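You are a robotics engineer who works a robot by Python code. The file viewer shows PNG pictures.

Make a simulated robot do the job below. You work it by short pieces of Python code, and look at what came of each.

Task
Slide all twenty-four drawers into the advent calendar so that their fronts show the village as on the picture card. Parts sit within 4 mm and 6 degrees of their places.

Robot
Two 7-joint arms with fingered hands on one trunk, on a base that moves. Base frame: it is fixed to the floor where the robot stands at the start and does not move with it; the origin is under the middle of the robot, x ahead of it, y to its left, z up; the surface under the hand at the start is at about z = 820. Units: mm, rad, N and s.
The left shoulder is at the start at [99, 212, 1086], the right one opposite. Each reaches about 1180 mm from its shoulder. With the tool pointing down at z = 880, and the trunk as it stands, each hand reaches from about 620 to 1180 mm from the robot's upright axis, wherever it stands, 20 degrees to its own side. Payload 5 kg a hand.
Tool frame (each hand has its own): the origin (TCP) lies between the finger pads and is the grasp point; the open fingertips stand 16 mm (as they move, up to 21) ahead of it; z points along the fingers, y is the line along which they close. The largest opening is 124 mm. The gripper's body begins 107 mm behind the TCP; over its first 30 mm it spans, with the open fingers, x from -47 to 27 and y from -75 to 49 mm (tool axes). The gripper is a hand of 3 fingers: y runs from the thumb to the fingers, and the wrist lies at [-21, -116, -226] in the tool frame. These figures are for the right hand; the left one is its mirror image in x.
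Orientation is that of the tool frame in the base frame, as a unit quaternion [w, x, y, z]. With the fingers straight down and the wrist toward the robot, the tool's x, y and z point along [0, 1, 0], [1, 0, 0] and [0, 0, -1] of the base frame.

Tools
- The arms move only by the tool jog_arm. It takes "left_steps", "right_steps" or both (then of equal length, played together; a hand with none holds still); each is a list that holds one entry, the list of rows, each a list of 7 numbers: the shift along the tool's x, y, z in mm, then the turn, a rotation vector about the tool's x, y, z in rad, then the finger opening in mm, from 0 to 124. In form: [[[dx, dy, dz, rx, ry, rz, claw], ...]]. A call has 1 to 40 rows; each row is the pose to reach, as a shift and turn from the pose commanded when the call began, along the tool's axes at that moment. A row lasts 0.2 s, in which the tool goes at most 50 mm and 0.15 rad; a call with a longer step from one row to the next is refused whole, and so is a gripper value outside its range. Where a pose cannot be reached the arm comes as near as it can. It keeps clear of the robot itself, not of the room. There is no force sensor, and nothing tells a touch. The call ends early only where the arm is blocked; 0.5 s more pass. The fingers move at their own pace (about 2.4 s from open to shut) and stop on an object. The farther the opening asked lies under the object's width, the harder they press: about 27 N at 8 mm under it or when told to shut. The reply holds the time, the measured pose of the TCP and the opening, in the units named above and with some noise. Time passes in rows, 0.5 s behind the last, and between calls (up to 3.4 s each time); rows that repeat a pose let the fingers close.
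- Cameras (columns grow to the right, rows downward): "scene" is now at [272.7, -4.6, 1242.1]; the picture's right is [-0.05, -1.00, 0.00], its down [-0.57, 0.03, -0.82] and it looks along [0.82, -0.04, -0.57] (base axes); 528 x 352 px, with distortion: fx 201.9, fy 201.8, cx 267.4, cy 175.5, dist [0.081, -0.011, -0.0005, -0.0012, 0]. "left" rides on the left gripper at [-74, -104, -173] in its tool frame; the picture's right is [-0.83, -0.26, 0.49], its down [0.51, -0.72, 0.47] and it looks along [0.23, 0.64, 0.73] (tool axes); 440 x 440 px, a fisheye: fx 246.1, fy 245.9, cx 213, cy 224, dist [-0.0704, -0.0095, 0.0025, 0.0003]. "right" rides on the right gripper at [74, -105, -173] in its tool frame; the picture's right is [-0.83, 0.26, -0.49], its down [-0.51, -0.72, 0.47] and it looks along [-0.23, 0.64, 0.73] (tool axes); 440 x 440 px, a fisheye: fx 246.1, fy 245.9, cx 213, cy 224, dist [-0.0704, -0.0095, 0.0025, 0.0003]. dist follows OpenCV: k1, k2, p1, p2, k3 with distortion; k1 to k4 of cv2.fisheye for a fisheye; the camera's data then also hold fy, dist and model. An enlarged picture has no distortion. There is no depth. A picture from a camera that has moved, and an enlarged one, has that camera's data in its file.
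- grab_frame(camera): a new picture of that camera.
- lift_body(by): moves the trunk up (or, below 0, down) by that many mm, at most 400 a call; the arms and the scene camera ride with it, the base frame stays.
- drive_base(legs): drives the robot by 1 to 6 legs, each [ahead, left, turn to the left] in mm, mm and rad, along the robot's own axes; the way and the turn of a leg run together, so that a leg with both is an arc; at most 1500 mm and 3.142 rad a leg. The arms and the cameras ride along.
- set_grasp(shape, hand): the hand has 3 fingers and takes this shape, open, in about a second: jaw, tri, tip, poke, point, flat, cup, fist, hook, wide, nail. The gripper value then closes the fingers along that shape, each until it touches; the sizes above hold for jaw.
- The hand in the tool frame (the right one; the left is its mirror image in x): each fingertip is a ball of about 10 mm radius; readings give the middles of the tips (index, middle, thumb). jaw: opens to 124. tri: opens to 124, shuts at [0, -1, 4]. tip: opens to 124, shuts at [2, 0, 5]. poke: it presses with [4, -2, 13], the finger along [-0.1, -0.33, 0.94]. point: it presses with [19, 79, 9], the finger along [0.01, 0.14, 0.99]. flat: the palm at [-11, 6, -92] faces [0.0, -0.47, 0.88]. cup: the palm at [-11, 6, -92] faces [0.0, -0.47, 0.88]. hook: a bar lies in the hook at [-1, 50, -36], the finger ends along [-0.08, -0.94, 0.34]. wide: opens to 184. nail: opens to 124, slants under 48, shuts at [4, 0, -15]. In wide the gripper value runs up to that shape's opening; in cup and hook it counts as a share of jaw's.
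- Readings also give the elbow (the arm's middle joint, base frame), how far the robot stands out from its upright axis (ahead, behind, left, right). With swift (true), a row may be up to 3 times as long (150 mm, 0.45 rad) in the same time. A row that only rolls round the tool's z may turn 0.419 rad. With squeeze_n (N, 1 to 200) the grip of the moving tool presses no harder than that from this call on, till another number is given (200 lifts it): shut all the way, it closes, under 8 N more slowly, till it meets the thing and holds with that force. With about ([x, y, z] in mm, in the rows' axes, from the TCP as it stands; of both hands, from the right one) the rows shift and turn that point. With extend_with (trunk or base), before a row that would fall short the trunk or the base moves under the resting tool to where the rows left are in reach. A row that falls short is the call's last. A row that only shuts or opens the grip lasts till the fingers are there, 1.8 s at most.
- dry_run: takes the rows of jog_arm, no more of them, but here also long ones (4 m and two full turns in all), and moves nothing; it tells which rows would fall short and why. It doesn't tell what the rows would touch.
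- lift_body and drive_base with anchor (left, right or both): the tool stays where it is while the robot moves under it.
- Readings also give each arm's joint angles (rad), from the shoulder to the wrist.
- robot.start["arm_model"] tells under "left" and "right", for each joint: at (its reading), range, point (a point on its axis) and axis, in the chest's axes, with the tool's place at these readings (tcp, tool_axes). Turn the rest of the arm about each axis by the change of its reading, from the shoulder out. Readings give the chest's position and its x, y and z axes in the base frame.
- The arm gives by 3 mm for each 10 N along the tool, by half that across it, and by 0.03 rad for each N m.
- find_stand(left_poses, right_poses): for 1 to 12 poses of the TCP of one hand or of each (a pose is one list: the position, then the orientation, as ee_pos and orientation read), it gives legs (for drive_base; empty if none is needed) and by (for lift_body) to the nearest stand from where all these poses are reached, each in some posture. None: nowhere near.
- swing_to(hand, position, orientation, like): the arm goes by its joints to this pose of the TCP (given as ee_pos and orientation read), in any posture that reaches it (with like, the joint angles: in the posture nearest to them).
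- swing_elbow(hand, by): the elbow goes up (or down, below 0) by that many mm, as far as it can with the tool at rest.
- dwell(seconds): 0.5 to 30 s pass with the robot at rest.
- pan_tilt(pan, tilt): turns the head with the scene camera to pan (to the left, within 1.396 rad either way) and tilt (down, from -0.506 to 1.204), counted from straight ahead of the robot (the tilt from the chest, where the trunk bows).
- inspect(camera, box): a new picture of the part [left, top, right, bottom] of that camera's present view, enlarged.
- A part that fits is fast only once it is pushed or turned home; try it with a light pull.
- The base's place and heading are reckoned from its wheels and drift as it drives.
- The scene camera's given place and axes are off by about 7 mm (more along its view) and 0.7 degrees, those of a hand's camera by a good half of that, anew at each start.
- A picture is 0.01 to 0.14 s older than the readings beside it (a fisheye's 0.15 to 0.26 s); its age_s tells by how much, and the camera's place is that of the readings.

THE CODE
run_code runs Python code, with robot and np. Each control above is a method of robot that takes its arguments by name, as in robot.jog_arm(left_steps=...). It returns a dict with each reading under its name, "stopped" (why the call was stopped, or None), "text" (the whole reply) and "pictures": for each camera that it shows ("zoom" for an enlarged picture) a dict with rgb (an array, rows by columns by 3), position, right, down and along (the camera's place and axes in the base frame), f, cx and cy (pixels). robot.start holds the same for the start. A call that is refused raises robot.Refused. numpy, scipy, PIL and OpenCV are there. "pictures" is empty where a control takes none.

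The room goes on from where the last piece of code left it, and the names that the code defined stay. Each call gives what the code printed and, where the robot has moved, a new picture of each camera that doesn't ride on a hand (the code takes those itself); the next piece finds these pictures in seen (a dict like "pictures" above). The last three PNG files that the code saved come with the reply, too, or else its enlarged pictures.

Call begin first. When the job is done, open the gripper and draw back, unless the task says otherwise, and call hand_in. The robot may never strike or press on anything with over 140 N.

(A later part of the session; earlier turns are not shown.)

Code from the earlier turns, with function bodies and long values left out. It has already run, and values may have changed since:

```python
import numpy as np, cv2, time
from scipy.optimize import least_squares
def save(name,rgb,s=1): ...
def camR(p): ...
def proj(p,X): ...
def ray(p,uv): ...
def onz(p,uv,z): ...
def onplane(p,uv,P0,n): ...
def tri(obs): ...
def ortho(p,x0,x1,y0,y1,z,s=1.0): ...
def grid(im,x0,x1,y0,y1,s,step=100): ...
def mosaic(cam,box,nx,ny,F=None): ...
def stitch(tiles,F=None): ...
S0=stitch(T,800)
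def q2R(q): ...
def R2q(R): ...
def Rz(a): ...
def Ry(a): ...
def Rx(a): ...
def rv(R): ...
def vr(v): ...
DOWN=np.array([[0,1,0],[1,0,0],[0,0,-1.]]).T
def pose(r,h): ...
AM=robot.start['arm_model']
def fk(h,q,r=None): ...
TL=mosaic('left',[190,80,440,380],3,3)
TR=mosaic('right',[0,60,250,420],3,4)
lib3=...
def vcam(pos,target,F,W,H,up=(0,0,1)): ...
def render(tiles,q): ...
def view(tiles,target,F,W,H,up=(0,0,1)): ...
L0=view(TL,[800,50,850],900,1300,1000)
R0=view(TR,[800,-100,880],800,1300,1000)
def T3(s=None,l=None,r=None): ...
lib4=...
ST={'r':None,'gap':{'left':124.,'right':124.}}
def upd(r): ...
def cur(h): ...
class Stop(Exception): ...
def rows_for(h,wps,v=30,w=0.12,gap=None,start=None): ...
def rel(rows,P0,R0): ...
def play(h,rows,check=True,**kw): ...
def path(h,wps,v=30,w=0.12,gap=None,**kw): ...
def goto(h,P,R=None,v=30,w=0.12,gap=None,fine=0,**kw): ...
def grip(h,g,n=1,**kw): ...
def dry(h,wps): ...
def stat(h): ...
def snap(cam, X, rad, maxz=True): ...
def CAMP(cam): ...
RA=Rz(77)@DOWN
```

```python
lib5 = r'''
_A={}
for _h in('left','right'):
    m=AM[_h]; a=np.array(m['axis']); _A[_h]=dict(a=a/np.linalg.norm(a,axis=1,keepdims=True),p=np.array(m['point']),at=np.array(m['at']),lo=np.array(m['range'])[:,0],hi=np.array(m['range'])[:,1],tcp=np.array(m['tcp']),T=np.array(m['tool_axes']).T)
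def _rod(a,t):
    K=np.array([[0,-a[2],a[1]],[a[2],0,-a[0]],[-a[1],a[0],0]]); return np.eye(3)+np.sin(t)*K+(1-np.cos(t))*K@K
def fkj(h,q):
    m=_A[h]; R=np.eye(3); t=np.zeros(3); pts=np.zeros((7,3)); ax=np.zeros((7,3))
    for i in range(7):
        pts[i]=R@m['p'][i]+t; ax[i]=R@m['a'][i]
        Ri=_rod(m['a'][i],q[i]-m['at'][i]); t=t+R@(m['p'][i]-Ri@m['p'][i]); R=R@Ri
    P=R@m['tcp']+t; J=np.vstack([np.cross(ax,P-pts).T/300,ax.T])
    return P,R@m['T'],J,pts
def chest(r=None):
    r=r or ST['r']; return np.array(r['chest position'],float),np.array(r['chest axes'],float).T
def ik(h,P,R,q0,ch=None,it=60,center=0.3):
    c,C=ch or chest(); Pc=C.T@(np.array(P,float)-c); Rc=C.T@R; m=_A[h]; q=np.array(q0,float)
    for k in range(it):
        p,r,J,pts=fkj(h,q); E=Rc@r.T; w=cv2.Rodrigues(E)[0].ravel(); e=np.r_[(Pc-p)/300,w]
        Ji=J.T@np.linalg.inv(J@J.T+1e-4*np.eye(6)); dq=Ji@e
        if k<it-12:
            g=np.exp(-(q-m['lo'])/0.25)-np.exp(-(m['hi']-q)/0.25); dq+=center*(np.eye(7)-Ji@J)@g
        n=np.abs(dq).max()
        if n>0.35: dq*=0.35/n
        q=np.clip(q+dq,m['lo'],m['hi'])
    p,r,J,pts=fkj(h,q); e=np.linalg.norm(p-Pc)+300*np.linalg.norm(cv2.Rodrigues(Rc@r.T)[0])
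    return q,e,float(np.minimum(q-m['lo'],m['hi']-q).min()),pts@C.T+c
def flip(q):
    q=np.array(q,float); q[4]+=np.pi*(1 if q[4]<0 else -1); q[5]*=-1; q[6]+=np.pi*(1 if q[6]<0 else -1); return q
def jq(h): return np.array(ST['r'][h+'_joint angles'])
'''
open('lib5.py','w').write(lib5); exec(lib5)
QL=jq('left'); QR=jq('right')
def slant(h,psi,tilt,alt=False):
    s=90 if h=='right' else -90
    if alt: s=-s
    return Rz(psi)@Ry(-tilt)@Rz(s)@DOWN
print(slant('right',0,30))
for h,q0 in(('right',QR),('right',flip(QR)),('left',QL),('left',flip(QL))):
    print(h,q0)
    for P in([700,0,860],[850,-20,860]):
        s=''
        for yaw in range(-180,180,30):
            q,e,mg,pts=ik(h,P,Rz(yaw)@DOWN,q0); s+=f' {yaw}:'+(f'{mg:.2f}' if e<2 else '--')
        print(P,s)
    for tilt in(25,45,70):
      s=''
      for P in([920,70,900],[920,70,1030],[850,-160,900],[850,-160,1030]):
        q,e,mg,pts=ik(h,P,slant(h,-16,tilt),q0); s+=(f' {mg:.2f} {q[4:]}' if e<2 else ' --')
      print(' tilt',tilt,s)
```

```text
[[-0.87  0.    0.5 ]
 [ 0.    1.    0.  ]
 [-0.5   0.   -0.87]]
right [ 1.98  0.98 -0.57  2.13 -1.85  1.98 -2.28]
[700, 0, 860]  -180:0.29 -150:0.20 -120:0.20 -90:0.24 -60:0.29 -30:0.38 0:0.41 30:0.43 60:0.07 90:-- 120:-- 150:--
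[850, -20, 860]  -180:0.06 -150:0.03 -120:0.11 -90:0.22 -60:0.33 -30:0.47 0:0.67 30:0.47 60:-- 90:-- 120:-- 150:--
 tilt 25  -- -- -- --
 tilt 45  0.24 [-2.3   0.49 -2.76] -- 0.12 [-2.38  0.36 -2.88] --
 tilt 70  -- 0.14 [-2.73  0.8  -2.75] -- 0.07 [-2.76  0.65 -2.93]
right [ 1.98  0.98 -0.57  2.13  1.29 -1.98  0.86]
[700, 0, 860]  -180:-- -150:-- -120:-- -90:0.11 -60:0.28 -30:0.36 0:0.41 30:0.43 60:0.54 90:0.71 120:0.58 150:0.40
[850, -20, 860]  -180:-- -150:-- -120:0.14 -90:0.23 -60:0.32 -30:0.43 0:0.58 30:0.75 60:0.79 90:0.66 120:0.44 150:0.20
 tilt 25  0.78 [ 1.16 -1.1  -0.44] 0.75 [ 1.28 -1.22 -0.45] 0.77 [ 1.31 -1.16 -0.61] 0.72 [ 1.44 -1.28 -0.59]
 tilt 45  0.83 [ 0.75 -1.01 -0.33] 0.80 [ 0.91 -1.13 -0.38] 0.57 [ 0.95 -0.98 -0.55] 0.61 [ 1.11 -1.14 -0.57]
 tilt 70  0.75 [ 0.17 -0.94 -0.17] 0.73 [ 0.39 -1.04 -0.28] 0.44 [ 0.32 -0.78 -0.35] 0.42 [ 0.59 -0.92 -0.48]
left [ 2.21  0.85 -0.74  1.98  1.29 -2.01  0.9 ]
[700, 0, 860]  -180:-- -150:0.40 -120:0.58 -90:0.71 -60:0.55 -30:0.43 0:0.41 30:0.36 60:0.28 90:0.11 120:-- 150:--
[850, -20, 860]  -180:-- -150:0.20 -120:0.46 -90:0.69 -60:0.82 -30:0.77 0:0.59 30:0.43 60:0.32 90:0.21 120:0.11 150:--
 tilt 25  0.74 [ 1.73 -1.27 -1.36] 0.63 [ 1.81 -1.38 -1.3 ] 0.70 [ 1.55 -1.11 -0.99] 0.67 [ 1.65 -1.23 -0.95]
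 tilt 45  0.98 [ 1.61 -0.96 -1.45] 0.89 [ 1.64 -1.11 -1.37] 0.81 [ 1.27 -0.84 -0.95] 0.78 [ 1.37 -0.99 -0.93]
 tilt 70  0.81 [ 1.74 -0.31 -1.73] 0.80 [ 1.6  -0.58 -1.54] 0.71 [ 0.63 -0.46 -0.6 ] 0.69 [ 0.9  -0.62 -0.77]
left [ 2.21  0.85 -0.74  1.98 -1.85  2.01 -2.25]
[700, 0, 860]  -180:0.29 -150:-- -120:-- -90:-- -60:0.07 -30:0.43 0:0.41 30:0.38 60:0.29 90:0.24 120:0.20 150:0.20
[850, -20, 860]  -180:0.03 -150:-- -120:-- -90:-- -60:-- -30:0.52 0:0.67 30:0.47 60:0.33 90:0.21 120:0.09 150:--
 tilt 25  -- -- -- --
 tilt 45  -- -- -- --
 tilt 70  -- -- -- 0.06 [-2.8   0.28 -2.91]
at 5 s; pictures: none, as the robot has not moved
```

```python
Pt=[660,-200,1200]; Rt=slant('right',-16,45)
q,e,mg,pts=ik('right',Pt,Rt,flip(QR)); print(q,e,mg)
try:
    r=upd(robot.swing_to(hand='right',position=Pt,orientation=R2q(Rt),like=q.tolist())); print(r['text'])
except robot.Refused as ex: print('refused',ex)
```

```text
[ 2.22  1.03 -0.83  2.18  1.45 -1.39 -0.4 ] 2.9536706862851543e-13 0.3295467261749847
time: 10.9
left_ee_pos: [665.0, 240.6, 1202.3]
left_orientation: [0.0, 0.707, 0.707, 0.0]
left_finger_gap: 123.5
left_shape: jaw
left_fingertips: [[-8.7, 71.3, 4.2], [16.4, 71.8, 4.7], [-0.3, -71.3, 2.3]]
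left_joint angles: [2.168, 0.852, -0.728, 1.991, 1.279, -2.002, 0.894]
left_elbow: [428.1, 555.9, 1116.7]
right_ee_pos: [659.8, -200.0, 1200.5]
right_orientation: [0.378, 0.129, 0.915, -0.053]
right_finger_gap: 123.9
right_shape: jaw
right_fingertips: [[9.5, 70.0, 4.2], [-16.2, 71.8, 4.6], [-0.1, -71.8, 2.4]]
right_joint angles: [2.347, 1.098, -1.035, 2.194, 1.477, -1.272, -0.387]
right_elbow: [337.3, -624.8, 1158.3]
trunk travel left (down, up): [-275.0, 288.0]
robot x, y, heading: [-1.2, -4.0, -0.001]
stands out: [761.0, 296.0, 652.0, 713.0]
chest position: [81.1, -0.6, 1111.0]
chest axes: [[0.8136, 0.0, -0.5814], [0.0, 1.0, 0.0], [0.5814, 0.0, 0.8136]]
head pan, tilt: [-0.049, 0.604]
at 11 s; pictures: scene
```

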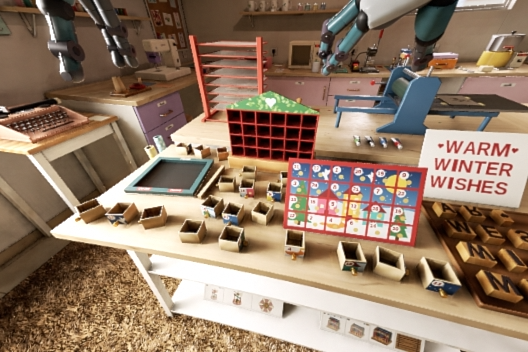

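```python
goto('right',[680,0,1090],slant('right',-16,30),fine=2); stat('right')
r=upd(robot.set_grasp(shape='tip',hand='right')); stat('right')
grip('right',43); stat('right')
P,R=cur('right'); X=P-50*R[:,2]
zs=snap('scene',X,130); zl=snap('left',X,130); zr=snap('right',P,70)
save('a.png',np.hstack([view([zs],X,1000,600,600)['rgb'],view([zl],X,700,600,600)['rgb'],view([zr],P,800,600,600)['rgb']]))
```

```text
right [ 680.5    0.1 1091.4] gap 123.9 [[9.5, 70.0, 4.2], [-16.2, 71.8, 4.6], [-0.1, -71.8, 2.4]] q [ 2.27  0.7  -1.2   2.11  1.31 -1.29 -0.02] elb [481.6, -495.0, 1143.0]
right [ 680.6   -0.  1091.4] gap 116.3 [[-0.1, 71.2, 3.5], [-13.4, -4.2, -51.0], [-0.1, -71.8, 2.4]] q [ 2.27  0.7  -1.2   2.11  1.31 -1.29 -0.02] elb [481.6, -495.0, 1143.0]
right [ 680.6   -0.  1091.3] gap 41.9 [[1.4, 30.5, 4.9], [-13.4, -3.8, -57.6], [-0.1, -31.9, 4.1]] q [ 2.27  0.7  -1.2   2.11  1.31 -1.29 -0.02] elb [481.6, -495.0, 1143.0]
at 17 s; pictures: scene, a.png
```

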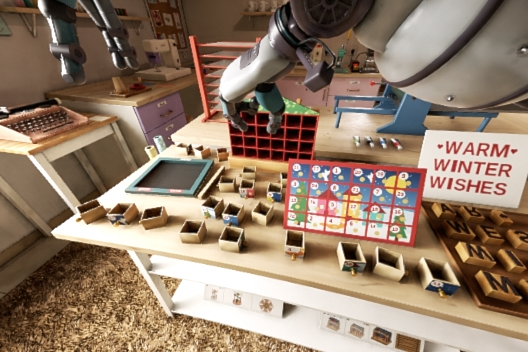

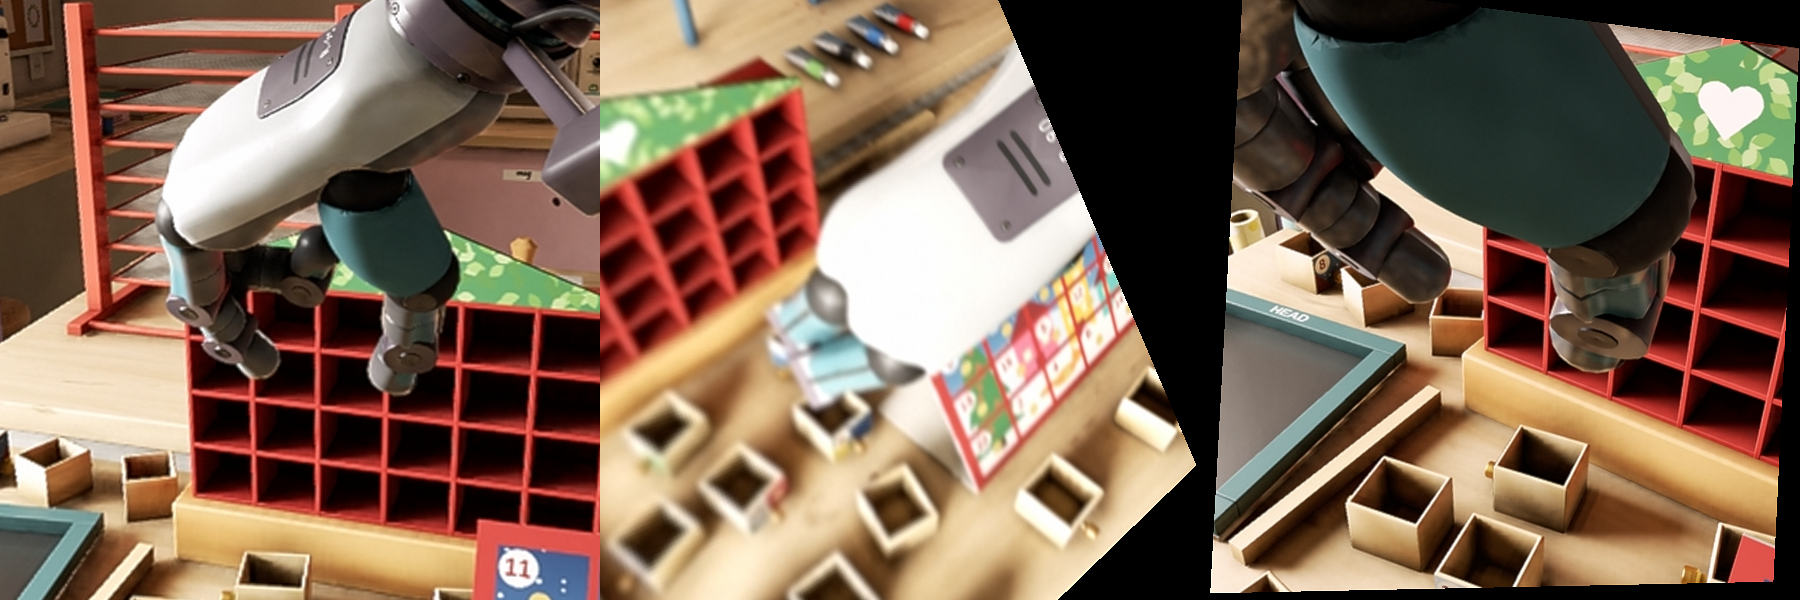

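```python
def nudge(h,d,w=(0,0,0),n=1,hold=0):
    P,R=cur(h); d=np.array(d,float); w=np.array(w,float)
    rows=[(P+d*i/n,vr(w*i/n)@R,ST['gap'][h]) for i in range(1,n+1)]; rows+=rows[-1:]*hold
    return upd(robot.jog_arm(**{h+'_steps':[rel(rows,P,R)]}))
Rg=slant('right',-16,30)
for d in([0,0,0],[0,0,0],[0,0,-1],[0,0,-1],[0,0,-1],[0,0,1],[0,0,1],[0,1,0],[0,1,0],[0,-1,0],[0,-1,0],[1,0,0],[1,0,0],[-1,0,0],[-1,0,0],[0,0,-5],[0,0,5]):
    r=nudge('right',d); P,R=cur('right'); print(d,P,rv(R@Rg.T)*1000,r['time'],r['chest position'])
r=upd(robot.dwell(seconds=2)); print(cur('right')[0])
```

```text
[0, 0, 0] [ 680.6   -0.  1091.3] [-3.88 -5.    4.2 ] 17.8 [79.0, 0.6, 1112.0]
[0, 0, 0] [ 680.6   -0.  1091.4] [-3.88 -5.    4.2 ] 18.1 [79.0, 0.6, 1112.0]
[0, 0, -1] [ 680.9    0.7 1089.8] [-3.88 -5.    4.2 ] 18.6 [79.0, 0.6, 1112.0]
[0, 0, -1] [ 680.9    0.  1089.2] [-3.88 -5.    4.2 ] 19.1 [79.0, 0.6, 1112.0]
[0, 0, -1] [ 680.8    1.7 1087.9] [-3.88 -5.    4.2 ] 19.7 [79.0, 0.6, 1112.0]
[0, 0, 1] [ 680.2   -0.1 1088.7] [-3.88 -5.    4.2 ] 20.2 [79.0, 0.6, 1112.0]
[0, 0, 1] [ 680.1   -0.1 1089.3] [-3.88 -5.    4.2 ] 20.8 [79.0, 0.6, 1112.0]
[0, 1, 0] [ 680.6    1.  1090.1] [-3.88 -5.    4.2 ] 21.2 [79.0, 0.6, 1112.0]
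[0, 1, 0] [ 681.6    3.1 1088.9] [-3.88 -5.    4.2 ] 21.7 [79.0, 0.6, 1112.0]
[0, -1, 0] [ 680.7    1.8 1089.5] [-3.88 -5.    4.2 ] 22.2 [79.0, 0.6, 1112.0]
[0, -1, 0] [ 679.3    0.  1088.9] [-3.88 -5.    4.2 ] 22.7 [79.0, 0.6, 1112.0]
[1, 0, 0] [ 681.3    0.1 1089.2] [-3.37 -5.07  2.29] 23.3 [79.0, 0.6, 1112.0]
[1, 0, 0] [ 682.2    0.1 1089.4] [-3.88 -5.    4.2 ] 23.8 [79.0, 0.6, 1112.0]
[-1, 0, 0] [ 682.5    0.8 1089.2] [-3.88 -5.    4.2 ] 24.2 [79.0, 0.6, 1112.0]
[-1, 0, 0] [ 678.9   -0.1 1090. ] [-3.88 -5.    4.2 ] 24.8 [79.0, 0.6, 1112.0]
[0, 0, -5] [ 678.8    1.7 1083.7] [-3.88 -5.    4.2 ] 25.3 [79.1, 0.5, 1112.0]
[0, 0, 5] [ 679.8   -0.2 1088.4] [-3.88 -5.    4.2 ] 25.8 [78.9, 0.6, 1112.0]
[ 679.8   -0.2 1088.1]
at 28 s; pictures: scene
```

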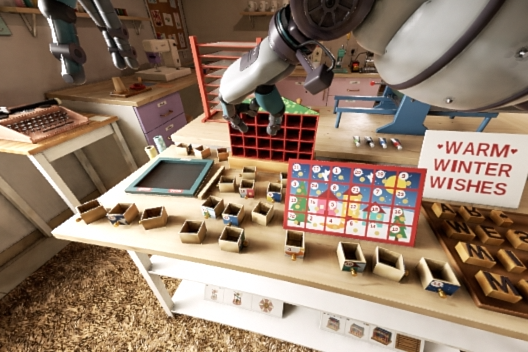

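```python
Pg=np.array([680,0,1090.])
for i in range(8):
    P,R=cur('right'); r=nudge('right',(Pg-P)*0.7,rv(Rg@R.T)*0.7,n=2,hold=3); P,R=cur('right'); print(P-Pg,rv(R@Rg.T)*1000,r['time'],jq('right')*1000)
print('slow line')
d=np.array([np.cos(np.radians(-16)),np.sin(np.radians(-16)),0]); P0,R0=cur('right')
for i in range(1,9):
    r=nudge('right',d*3,n=3); P,R=cur('right'); print(P-P0-3*i*d,rv(R@Rg.T)*1000,r['time'])
for i in range(7,-1,-1):
    r=nudge('right',-d*3,n=3); P,R=cur('right'); print(P-P0-3*i*d,rv(R@Rg.T)*1000,r['time'])
```

```text
[ 0.2  0.4 -0.5] [2.12 2.49 1.38] 28.9 [ 2264.   698. -1192.  2110.  1306. -1299.   -16.]
[ 0.2  0.4 -0.4] [2.12 2.49 1.38] 30.0 [ 2264.   698. -1192.  2110.  1306. -1299.   -16.]
[0.2 0.3 0. ] [2.12 2.49 1.38] 31.1 [ 2264.   698. -1190.  2110.  1307. -1299.   -16.]
[-0.1 -0.6  1.5] [-2.86 -5.14  0.38] 32.2 [ 2265.   698. -1192.  2114.  1302. -1302.   -16.]
[ 0.  -0.1 -0.2] [-2.86 -5.14  0.38] 33.3 [ 2264.   698. -1194.  2114.  1300. -1302.   -16.]
[-1.4 -0.6  0.4] [-3.11  3.22 -2.07] 34.4 [ 2264.   696. -1190.  2108.  1311. -1306.   -17.]
[ 0.7  1.3 -0.9] [ 2.02 -1.92 -0.66] 35.5 [ 2262.   696. -1190.  2110.  1302. -1300.   -16.]
[0.3 0.6 0.8] [ 2.02 -1.92 -0.66] 36.6 [ 2260.   700. -1190.  2112.  1304. -1300.   -17.]
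slow line
[-0.58 -0.97 -0.9 ] [ 2.53 -2.   -2.57] 37.4
[ 0.03  0.05 -0.3 ] [ 2.02 -1.92 -0.66] 38.2
[-0.35  0.58 -1.3 ] [ 2.02 -1.92 -0.66] 39.0
[-0.94 -0.59 -2.9 ] [ 2.53 -2.   -2.57] 39.9
[-0.12 -0.47 -1.6 ] [ 2.53 -2.   -2.57] 40.8
[ 0.2  -1.14  0.1 ] [ 2.02 -1.92 -0.66] 41.8
[ 0.41 -0.11 -0.9 ] [ 2.02 -1.92 -0.66] 42.9
[ 0.43 -0.98 -0.6 ] [ 2.02 -1.92 -0.66] 43.8
[-1.59 -2.01 -0.6 ] [ 2.53 -2.   -2.57] 44.6
[-0.1  -0.44 -0.2 ] [ 2.53 -2.   -2.57] 45.5
[-0.42 -1.47 -0.4 ] [ 2.53 -2.   -2.57] 46.5
[-0.74 -0.89 -0.9 ] [ 2.02 -1.92 -0.66] 47.3
[-1.05 -0.82  0.1 ] [ 2.02 -1.92 -0.66] 48.1
[ 0.63 -0.35 -1.5 ] [ 2.53 -2.   -2.57] 49.0
[ 0.52 -0.27 -0.3 ] [ 2.53 -2.   -2.57] 49.9
[-0.6 -1.9 -0.9] [ 2.02 -1.92 -0.66] 50.9
at 51 s; pictures: scene
```

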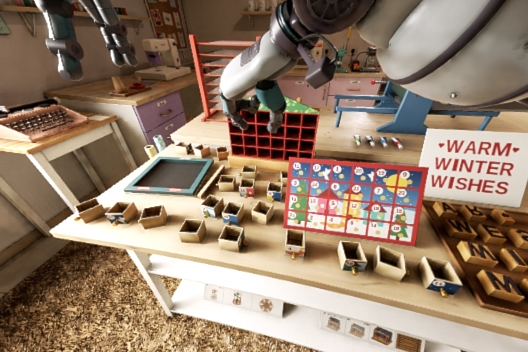

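```python
lib6 = r'''
def cover(cam,pts,maxpx=110,p=None):
    p=p or CAMP(cam); pts=np.array(pts,float).reshape(-1,3); W,H=(528,352) if cam=='scene' else (440,440)
    c=(pts-p['position'])@camR(p); ang=np.degrees(np.arctan2(np.hypot(c[:,0],c[:,1]),c[:,2]))
    pts=pts[ang<(56 if cam!='scene' else 70)]
    if len(pts)==0: return []
    uv=proj(p,pts); uv=uv[(uv[:,0]>0)&(uv[:,0]<W)&(uv[:,1]>0)&(uv[:,1]<H)]
    if len(uv)==0: return []
    lo=uv.min(0)-4; hi=uv.max(0)+4; n=np.ceil((hi-lo)/maxpx).astype(int); s=(hi-lo)/n; out=[]
    for j in range(n[1]):
        for i in range(n[0]):
            a=lo+s*[i,j]; b=a+s; m=uv[((uv>=a-2)&(uv<=b+2)).all(1)]
            if len(m)==0: continue
            e=0 if n.prod()==1 else 5
            bx=[max(0,a[0]-e),max(0,a[1]-e),min(W,b[0]+e),min(H,b[1]+e)]
            try:
                t=robot.inspect(camera=cam,box=[int(round(v)) for v in bx])['pictures']['zoom']; t=dict(t); t['cam']=cam; out.append(t)
            except robot.Refused as ex: print('refused',bx,ex)
    return out
def quadpts(o,u,v,n=9):
    a=np.linspace(0,1,n); return (np.array(o,float)+a[:,None,None]*np.array(u,float)+a[None,:,None]*np.array(v,float)).reshape(-1,3)
'''
open('lib6.py','w').write(lib6); exec(lib6)
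CALQ=quadpts([941,98,875],[-81,-286,0],[0,0,240]); CARDQ=quadpts([623,-61,834],[-68,-305,0],[86,-19,164])
VIEWS=[]
def calview(cam):
    robot.dwell(seconds=0.5); p=CAMP(cam)
    v=dict(cam=cam,cal=cover(cam,CALQ,120,p),card=cover(cam,CARDQ,120,p),raw=p); VIEWS.append(v); return v
t=time.time()
ps=[([680,0,1090],slant('right',-16,30)),([700,-150,1090],slant('right',-16,50)),([620,-330,1080],slant('right',-30,45)),([620,-300,1100],Rz(20)@Ry(-20)@DOWN),([600,-150,1130],Ry(-20)@DOWN),([660,-120,1150],Rz(45)@DOWN),([640,-250,1130],Rz(-25)@Ry(-25)@DOWN),([700,-380,1120],Rz(30)@Ry(-45)@DOWN)]
for P,R in ps:
    print(dry('right',[(P,R)]).split('\n')[0])
```

```text
every row is in reach
every row is in reach
every row is in reach
every row is in reach
every row is in reach
every row is in reach
every row is in reach
every row is in reach
at 51 s; pictures: scene
```

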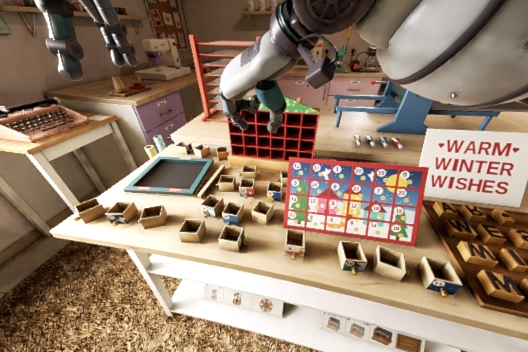

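```python
t=time.time(); ims=[]
for P,R in ps:
    goto('right',P,R,v=35); v=calview('right'); print(len(v['cal']),len(v['card']),jq('right'),ST['r']['right_elbow']); ims.append(v['raw']['rgb'])
print(time.time()-t)
save('a.png',np.vstack([np.hstack(ims[:4]),np.hstack(ims[4:])]),0.9)
```

```text
4 4 [ 2.28  0.7  -1.2   2.11  1.31 -1.3  -0.02] [482.9, -493.1, 1143.3]
4 6 [ 2.23  1.05 -1.2   2.29  1.13 -1.12 -0.26] [365.6, -610.3, 1122.1]
2 4 [ 2.16  1.47 -1.09  2.4   1.29 -1.11 -0.28] [174.8, -685.9, 1109.4]
4 4 [ 2.12  1.49 -1.03  2.33  1.38 -1.04  0.59] [165.7, -684.8, 1113.1]
4 4 [ 2.34  0.98 -1.13  2.46  1.06 -1.73  1.34] [385.9, -591.3, 1162.2]
2 2 [ 2.28  0.87 -1.05  1.97  1.65 -1.48  0.36] [423.4, -560.4, 1151.9]
4 4 [ 2.37  1.03 -1.24  2.41  0.85 -1.96  1.49] [366.2, -604.4, 1160.2]
2 4 [ 2.09  1.63 -1.25  2.1   1.79 -0.34 -0.1 ] [102.1, -689.4, 1112.5]
75.06629037857056
at 70 s; pictures: scene, a.png
```

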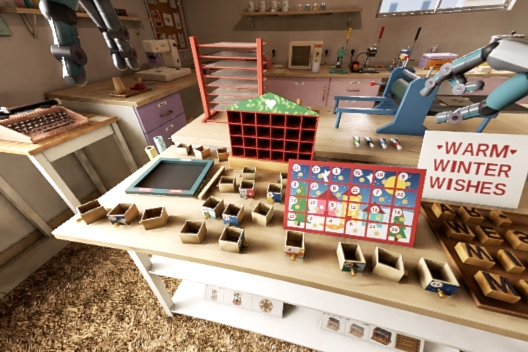

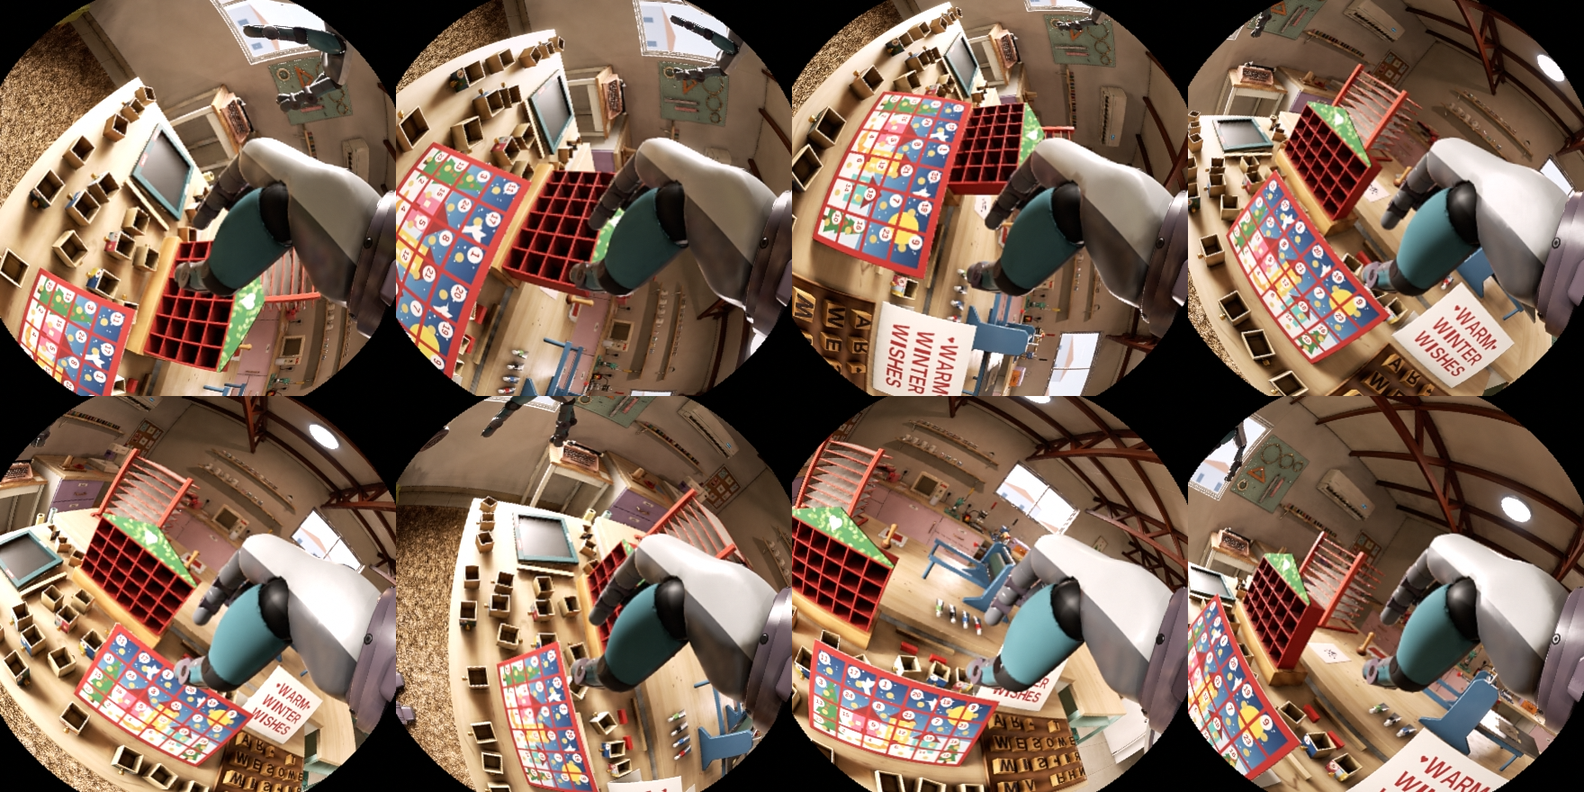

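```python
upd(robot.set_grasp(shape='tip',hand='left')); grip('left',43)
psl=[([620,100,1130],Rz(10)@Ry(-25)@DOWN),([600,50,1120],Rz(-15)@Ry(-20)@DOWN),([600,50,1150],Rz(-60)@DOWN),([620,-20,1100],Rz(-45)@Ry(-35)@DOWN),([640,200,1080],Rz(-40)@Ry(-20)@DOWN),([700,100,1060],slant('left',-16,30)),([720,200,1060],slant('left',-16,50)),([650,280,1050],slant('left',10,45))]
ims=[]
for P,R in psl:
    d=dry('left',[(P,R)]).split('\n')[0]
    if not d.startswith('every'): print(d); continue
    goto('left',P,R,v=35); v=calview('left'); print(len(v['cal']),len(v['card']),jq('left'),ST['r']['left_elbow']); ims.append(v['raw']['rgb'])
while len(ims)<8: ims.append(ims[0]*0)
save('a.png',np.vstack([np.hstack(ims[:4]),np.hstack(ims[4:])]),0.9)
```

```text
4 2 [ 2.52  0.79 -1.37  2.43  0.97 -1.87  1.62] [435.4, 525.0, 1223.4]
4 4 [ 2.46  0.86 -1.29  2.42  1.09 -1.51  1.31] [419.7, 551.8, 1198.2]
4 2 [ 2.4   0.83 -1.18  2.04  1.8  -1.35  0.25] [430.9, 542.4, 1187.0]
4 4 [ 2.12  0.92 -1.18  2.4   0.9  -0.91  0.93] [408.1, 574.1, 1100.9]
4 2 [ 2.15  1.32 -1.15  2.26  1.52 -0.92  0.35] [249.7, 665.5, 1111.7]
4 2 [ 2.16  0.93 -1.17  1.97  1.87 -1.14 -0.98] [407.7, 572.4, 1109.2]
4 1 [ 2.01  1.21 -1.08  2.06  1.89 -0.87 -1.35] [293.2, 647.8, 1083.6]
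1 1 [ 2.04  1.43 -1.08  2.31  1.51 -0.89 -0.71] [195.2, 682.5, 1104.5]
at 91 s; pictures: scene, a.png
```

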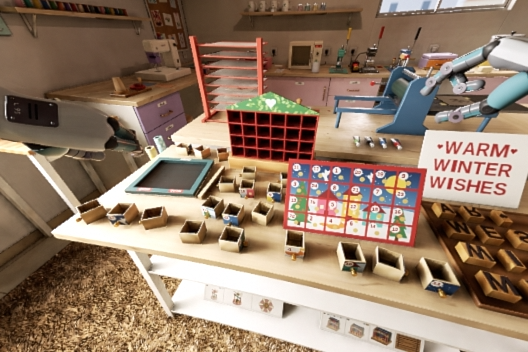

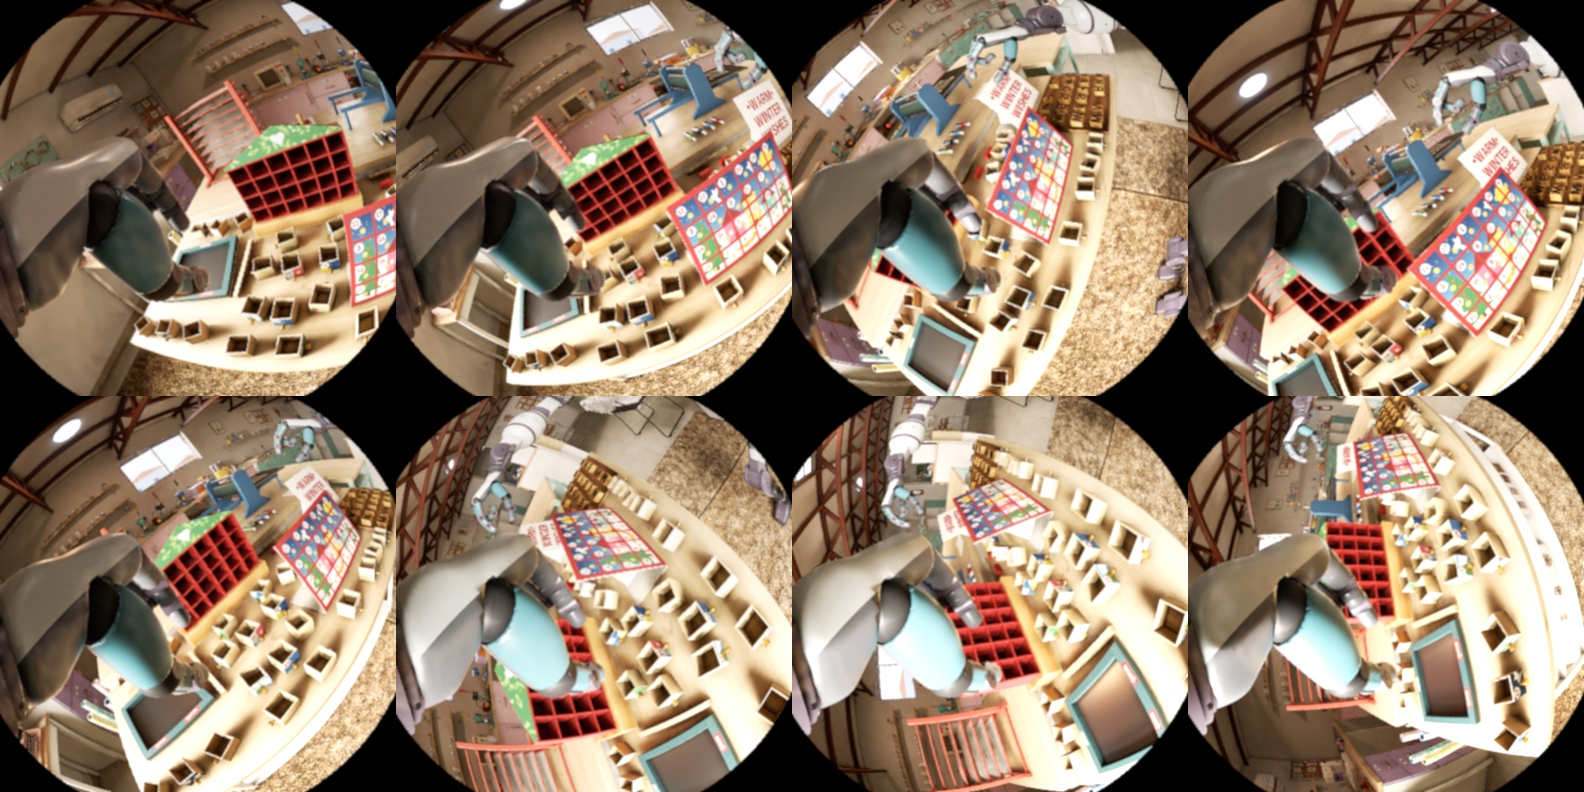

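```python
for pan,tilt in((-0.5,0.5),(0.35,0.75),(-0.1,0.3),(-0.05,0.604)):
    upd(robot.pan_tilt(pan=pan,tilt=tilt)); v=calview('scene'); print(len(v['cal']),len(v['card']),v['raw']['position'],v['raw']['along'])
```

```text
2 2 [ 260.   -46.9 1268. ] [ 0.77 -0.42 -0.48]
2 4 [ 257.2   30.5 1244.3] [ 0.69  0.25 -0.68]
1 2 [ 274.4  -10.  1287.7] [ 0.95 -0.09 -0.3 ]
1 2 [ 268.6   -4.9 1257.9] [ 0.82 -0.04 -0.57]
at 98 s; pictures: scene, 310_zoom.png, 311_zoom.png, 312_zoom.png
```

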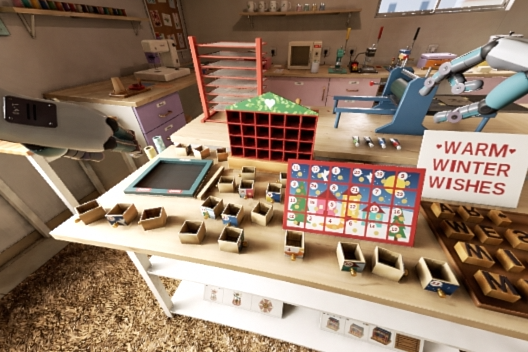

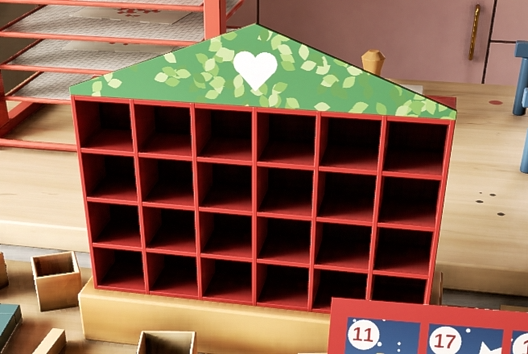

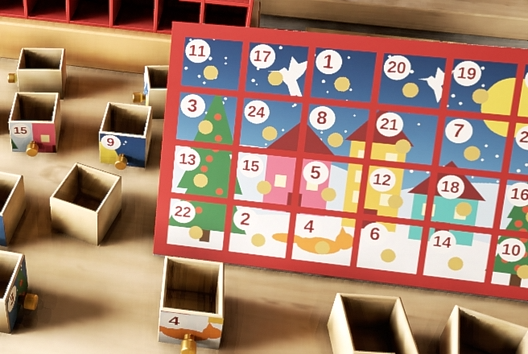

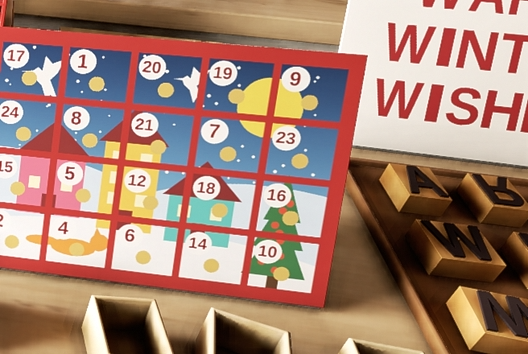

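```python
lib7 = r'''
if 'COR' not in globals(): COR={c:np.zeros(6) for c in('left','right','scene')}
def fix(p,cam=None,cor=None):
    c=(cor or COR)[cam or p['cam']]; R=camR(p); q=dict(p); q['position']=np.array(p['position'])+R@c[:3]; R2=R@vr(c[3:]/1000)
    q['right'],q['down'],q['along']=R2.T; return q
def rect(tiles,O,u,v,W,H,s):
    a=np.arange(int(W*s))/s; b=H-np.arange(int(H*s))/s
    G=np.array(O,float)+a[None,:,None]*u+b[:,None,None]*v
    acc=np.zeros(G.shape); ws=np.zeros(G.shape[:2])+1e-9
    for t in tiles:
        h,w=t['rgb'].shape[:2]; uv=proj(t,G).astype(np.float32)
        wt=np.clip(np.minimum(np.minimum(uv[...,0],w-1-uv[...,0]),np.minimum(uv[...,1],h-1-uv[...,1])),0,20)
        uv[wt<=0]=-10
        acc+=cv2.remap(t['rgb'],uv[...,0],uv[...,1],cv2.INTER_CUBIC)*wt[...,None]; ws+=wt
    return np.clip(acc/ws[...,None],0,255).astype(np.uint8)
def unit(v): v=np.array(v,float); return v/np.linalg.norm(v)
'''
open('lib7.py','w').write(lib7); exec(lib7)
uu=unit([-81,-286,0]); vc=unit([86,-19,164]); vc=unit(vc-uu*(vc@uu))
PL={'card':(np.array([623,-61,834.])-15*uu-15*vc,uu,vc,340,215),'cal':(np.array([941,98,1030.])-15*uu,uu,np.array([0,0,1.]),330,105)}
def matchall():
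    obs={}
    for name,(O,u,v,W,H) in PL.items():
        s=2.0
        ims=[rect([fix(t) for t in V[name]],O,u,v,W,H,s) if V[name] else None for V in VIEWS]
        ref=ims[-1]; g=lambda im: cv2.GaussianBlur(cv2.cvtColor(im,cv2.COLOR_RGB2GRAY),(0,0),1.0)
        gr=g(ref); mask=np.zeros(gr.shape,np.uint8)
        if name=='card': mask[60:-60,60:-60]=255
        else:
            m=((ref[...,1].astype(int)>ref[...,0].astype(int)+8)|(ref.min(2)>225)).astype(np.uint8); m=cv2.morphologyEx(m,cv2.MORPH_CLOSE,np.ones((9,9))); mask=cv2.erode(m,np.ones((25,25)))*255
        pts=cv2.goodFeaturesToTrack(gr,70 if name=='card' else 40,0.02,30 if name=='card' else 14,mask=mask,blockSize=11)[:,0].astype(int)
        sift=cv2.SIFT_create(contrastThreshold=0.02); kr,dr=sift.detectAndCompute(gr,cv2.dilate(mask,np.ones((21,21))))
        for i,im in enumerate(ims):
            if im is None: continue
            gi=g(im); k,d=sift.detectAndCompute(gi,None)
            if d is None or len(k)<5: continue
            ms=[a for a,b in cv2.BFMatcher().knnMatch(dr,d,k=2) if a.distance<0.85*b.distance and np.hypot(*(np.array(kr[a.queryIdx].pt)-k[a.trainIdx].pt))<60]
            if len(ms)<8: print(name,i,'few'); continue
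            A,inl=cv2.estimateAffine2D(np.float32([kr[a.queryIdx].pt for a in ms]),np.float32([k[a.trainIdx].pt for a in ms]),ransacReprojThreshold=3)
            if A is None or inl.sum()<7: print(name,i,'few2'); continue
            wi=cv2.warpAffine(gi,A,gr.shape[::-1],flags=cv2.WARP_INVERSE_MAP|cv2.INTER_CUBIC); n=0; hs=18 if name=='card' else 12
            for j,(x,y) in enumerate(pts):
                if min(x,y)<hs+6 or x>gr.shape[1]-hs-7 or y>gr.shape[0]-hs-7: continue
                win=wi[y-hs-6:y+hs+7,x-hs-6:x+hs+7]
                if win.min()==0: continue
                c=cv2.matchTemplate(win,gr[y-hs:y+hs+1,x-hs:x+hs+1],cv2.TM_CCOEFF_NORMED); _,mx,_,(a,b)=cv2.minMaxLoc(c)
                if mx<0.85 or a in(0,12) or b in(0,12): continue
                da=0.5*(c[b,a-1]-c[b,a+1])/(c[b,a-1]-2*mx+c[b,a+1]); db=0.5*(c[b-1,a]-c[b+1,a])/(c[b-1,a]-2*mx+c[b+1,a])
                q=A@[x+a-6+da,y+b-6+db,1]; X=O+u*q[0]/s+v*(H-q[1]/s)
                t=fix(VIEWS[i][name][0]); dcam=camR(t).T@unit(X-t['position'])
                obs.setdefault((name,j),[]).append((i,dcam)); n+=1
            print(name,i,n,end='; ')
    return obs
def solveBA(obs):
    keys=[k for k in obs if len(obs[k])>=4]
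    pi=np.array([n for n,k in enumerate(keys) for o in obs[k]]); vi=np.array([o[0] for k in keys for o in obs[k]]); dc=np.array([o[1] for k in keys for o in obs[k]])
    cams=['left','right','scene']
    def res(x,full=False):
        cor={c:x[6*i:6*i+6] for i,c in enumerate(cams)}
        F=[fix(V['raw'],V['cam'],cor) for V in VIEWS]; Os=np.array([f['position'] for f in F])[vi]; Rs=np.array([camR(f) for f in F])[vi]
        d=np.einsum('nij,nj->ni',Rs,dc); M=np.eye(3)-d[:,:,None]*d[:,None,:]
        A=np.zeros((len(keys),3,3)); b=np.zeros((len(keys),3)); np.add.at(A,pi,M); np.add.at(b,pi,np.einsum('nij,nj->ni',M,Os))
        X=np.linalg.solve(A,b[...,None])[...,0]; e=np.einsum('nij,nj->ni',M,X[pi]-Os)
        if full: return e,X,keys,vi
        return np.r_[e.ravel(),x*0.02]
    r=least_squares(res,np.concatenate([COR[c] for c in cams]),loss='soft_l1',f_scale=0.3)
    for i,c in enumerate(cams): COR[c]=r.x[6*i:6*i+6]
    e,X,keys,vi=res(r.x,True); print('\n',COR)
    print('per view',np.array([np.median(np.linalg.norm(e[vi==i],axis=1)) if (vi==i).any() else -1 for i in range(len(VIEWS))]))
    return X,keys
for it in range(2):
    obs=matchall(); X,keys=solveBA(obs)
    for name in PL:
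        Y=X[[k[0]==name for k in keys]]; c=Y.mean(0); n=np.linalg.svd(Y-c)[2][2]; n*=np.sign(n[0]); print(name,c,n*100,np.std((Y-c)@n),np.degrees(np.arctan2(n[1],n[0])))
        O,u,v,W,H=PL[name]
        if name=='cal': n[2]=0; n=unit(n)
        u=unit(np.cross(n,[0,0,1])); v=np.cross(u,n); O=O-n*((O-c)@n); PL[name]=(O,u,v,W,H)
```

```text
card 0 41; card 1 53; card 2 70; card 3 70; card 4 70; card 5 70; card 6 70; card 7 64; card 8 25; card 9 70; card 10 70; card 11 70; card 12 70; card 13 70; card 14 70; card 15 70; card 16 70; card 17 58; card 18 70; card 19 70; cal 0 24; cal 1 few
cal 2 31; cal 3 36; cal 4 36; cal 5 few
cal 6 36; cal 7 36; cal 8 36; cal 9 35; cal 10 few
cal 11 few
cal 12 35; cal 13 19; cal 14 few
cal 15 few2
cal 16 36; cal 17 36; cal 18 36; cal 19 36; 
 {'left': array([ 3.57, -1.39,  3.98, -0.97, -2.96,  1.38]), 'right': array([-1.83,  2.79, -1.06,  1.88,  1.35,  2.86]), 'scene': array([ -1.97,   3.76,  -2.03, -12.05,   0.25,   6.93])}
per view [0.44 0.51 0.75 0.63 0.32 0.26 0.59 1.43 1.29 0.38 0.78 0.47 0.57 0.46 0.78 0.9  0.27 0.22 0.17 0.14]
card [ 627.66 -229.43  902.  ] [ 86.41 -18.89 -46.65] 0.06974315159929012 -12.334107288953302
cal [ 905.16  -38.17 1072.94] [ 96.48 -26.29   0.3 ] 0.08732673054013966 -15.244119396242212
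card 0 47; card 1 59; card 2 70; card 3 70; card 4 69; card 5 70; card 6 70; card 7 69; card 8 26; card 9 70; card 10 70; card 11 70; card 12 70; card 13 70; card 14 68; card 15 70; card 16 70; card 17 60; card 18 70; card 19 70; cal 0 23; cal 1 few
cal 2 31; cal 3 35; cal 4 35; cal 5 few
cal 6 35; cal 7 35; cal 8 35; cal 9 34; cal 10 few
cal 11 few
cal 12 34; cal 13 19; cal 14 few
cal 15 few
cal 16 35; cal 17 35; cal 18 35; cal 19 35; 
 {'left': array([ 3.53, -1.48,  3.99, -1.33, -2.89,  1.46]), 'right': array([-1.89,  2.83, -1.06,  2.04,  1.41,  2.81]), 'scene': array([ -1.94,   3.81,  -2.01, -11.99,   0.16,   6.87])}
per view [0.45 0.42 0.75 0.62 0.31 0.26 0.57 1.44 1.24 0.36 0.75 0.44 0.6  0.45 0.78 0.83 0.26 0.21 0.15 0.14]
card [ 636.94 -220.8   915.58] [ 86.41 -18.87 -46.65] 0.058155788655698516 -12.320050210933033
cal [ 905.4   -37.19 1072.79] [ 96.49 -26.27   0.31] 0.08284036050275059 -15.230036990283526
at 98 s; pictures: none, as the robot has not moved
```

```python
Xd={k:x for k,x in zip(keys,X)}
PV=np.zeros((len(VIEWS),6))
def viewcam(i):
    f=fix(VIEWS[i]['raw'],VIEWS[i]['cam']); return f['position']+PV[i,:3], vr(PV[i,3:]/1000)@camR(f)
for it in range(25):
    out=[]
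    for i in range(len(VIEWS)):
        L=[(Xd[k],o[1]) for k in keys for o in obs[k] if o[0]==i]; Y=np.array([l[0] for l in L]); dc=np.array([l[1] for l in L])
        def res(x):
            PV[i]=x; o,R=viewcam(i); d=dc@R.T; w=Y-o; return np.r_[(w-d*(w*d).sum(1,keepdims=True)).ravel(),x*0.1]
        r=least_squares(res,PV[i].copy(),loss='soft_l1',f_scale=0.3,max_nfev=5); e=res(r.x)[:-6].reshape(-1,3); out.append(np.median(np.linalg.norm(e,axis=1)))
    cs=[viewcam(i) for i in range(len(VIEWS))]
    for k in keys:
        A=np.zeros((3,3)); b=np.zeros(3)
        for i,dc in obs[k]:
            d=cs[i][1]@dc; M=np.eye(3)-np.outer(d,d); A+=M; b+=M@cs[i][0]
        Xd[k]=np.linalg.solve(A,b)
for i in range(len(VIEWS)): print(i,VIEWS[i]['cam'],PV[i],round(out[i],2))
```

```text
0 right [-0.89  0.22 -0.53 -1.06 -1.37  1.1 ] 0.04
1 right [-0.43 -0.07 -0.18  1.32 -3.41 -1.63] 0.04
2 right [-0.01  0.19 -0.86 -0.11 -3.84  0.16] 0.04
3 right [0.62 0.2  0.32 0.02 0.94 1.63] 0.04
4 right [ 0.09 -0.47  0.99  1.91  1.   -0.64] 0.04
5 right [-0.85  0.3   0.1  -1.11 -1.57  2.75] 0.03
6 right [ 0.96 -0.77 -0.29  3.36  1.01  0.07] 0.04
7 right [-0.41 -0.61 -0.05 -1.38  1.98 -0.  ] 0.04
8 left [-2.07 -0.38 -2.79 -0.42 -5.04 -0.63] 0.05
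9 left [-1.25  0.41 -1.   -1.17 -3.73 -0.84] 0.04
10 left [-0.09  0.42 -1.46 -3.11  1.57  0.86] 0.02
11 left [ 1.51 -0.37 -1.65 -1.27 -1.95 -2.86] 0.03
12 left [-0.11  1.54 -1.89 -3.83 -1.51 -0.03] 0.05
13 left [ 2.28 -0.3   1.69  1.9   4.38 -2.28] 0.03
14 left [ 0.98 -0.34  1.1   1.53  3.1  -2.03] 0.05
15 left [ 1.28  0.47  0.7   0.59  1.55 -0.46] 0.02
16 scene [-0.16 -1.54  0.15  2.72 -0.13  1.15] 0.03
17 scene [-0.08 -0.21 -0.04  0.09 -0.27  0.66] 0.05
18 scene [-0.73 -1.15  0.12  1.79 -0.83  1.31] 0.03
19 scene [-0.35 -1.15  0.11  1.58 -0.12  1.5 ] 0.02
at 98 s; pictures: none, as the robot has not moved
```

```python
def fixv(i,t):
    f=fix(t); f['position']=f['position']+PV[i,:3]; R=vr(PV[i,3:]/1000)@camR(f); f['right'],f['down'],f['along']=R.T; return f
for name in PL:
    Y=np.array([Xd[k] for k in keys if k[0]==name]); c=Y.mean(0); n=np.linalg.svd(Y-c)[2][2]; n*=np.sign(n[0]); print(name,c,n*100,np.std((Y-c)@n),np.degrees(np.arctan2(n[1],n[0])))
O,u,v,W,H=PL['cal']; O=O.copy(); O[2]=865
tl=cover('scene',CALQ,60)
im1=rect([fixv(19,t) for t in tl],O,u,v,330,210,4); im2=rect([fixv(4,t) for t in VIEWS[4]['cal']],O,u,v,330,210,4)
save('a.png',im1); save('b.png',im2); print(O,u)
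```

```text
card [ 636.93 -220.8   915.6 ] [ 86.39 -18.84 -46.72] 0.046750622417729856 -12.30076451177669
cal [ 905.58  -37.18 1072.73] [ 96.5  -26.24   0.21] 0.037096253736837614 -15.211797490347882
[946.06 112.17 865.  ] [-0.26 -0.96  0.  ]
at 98 s; pictures: a.png, b.png
```

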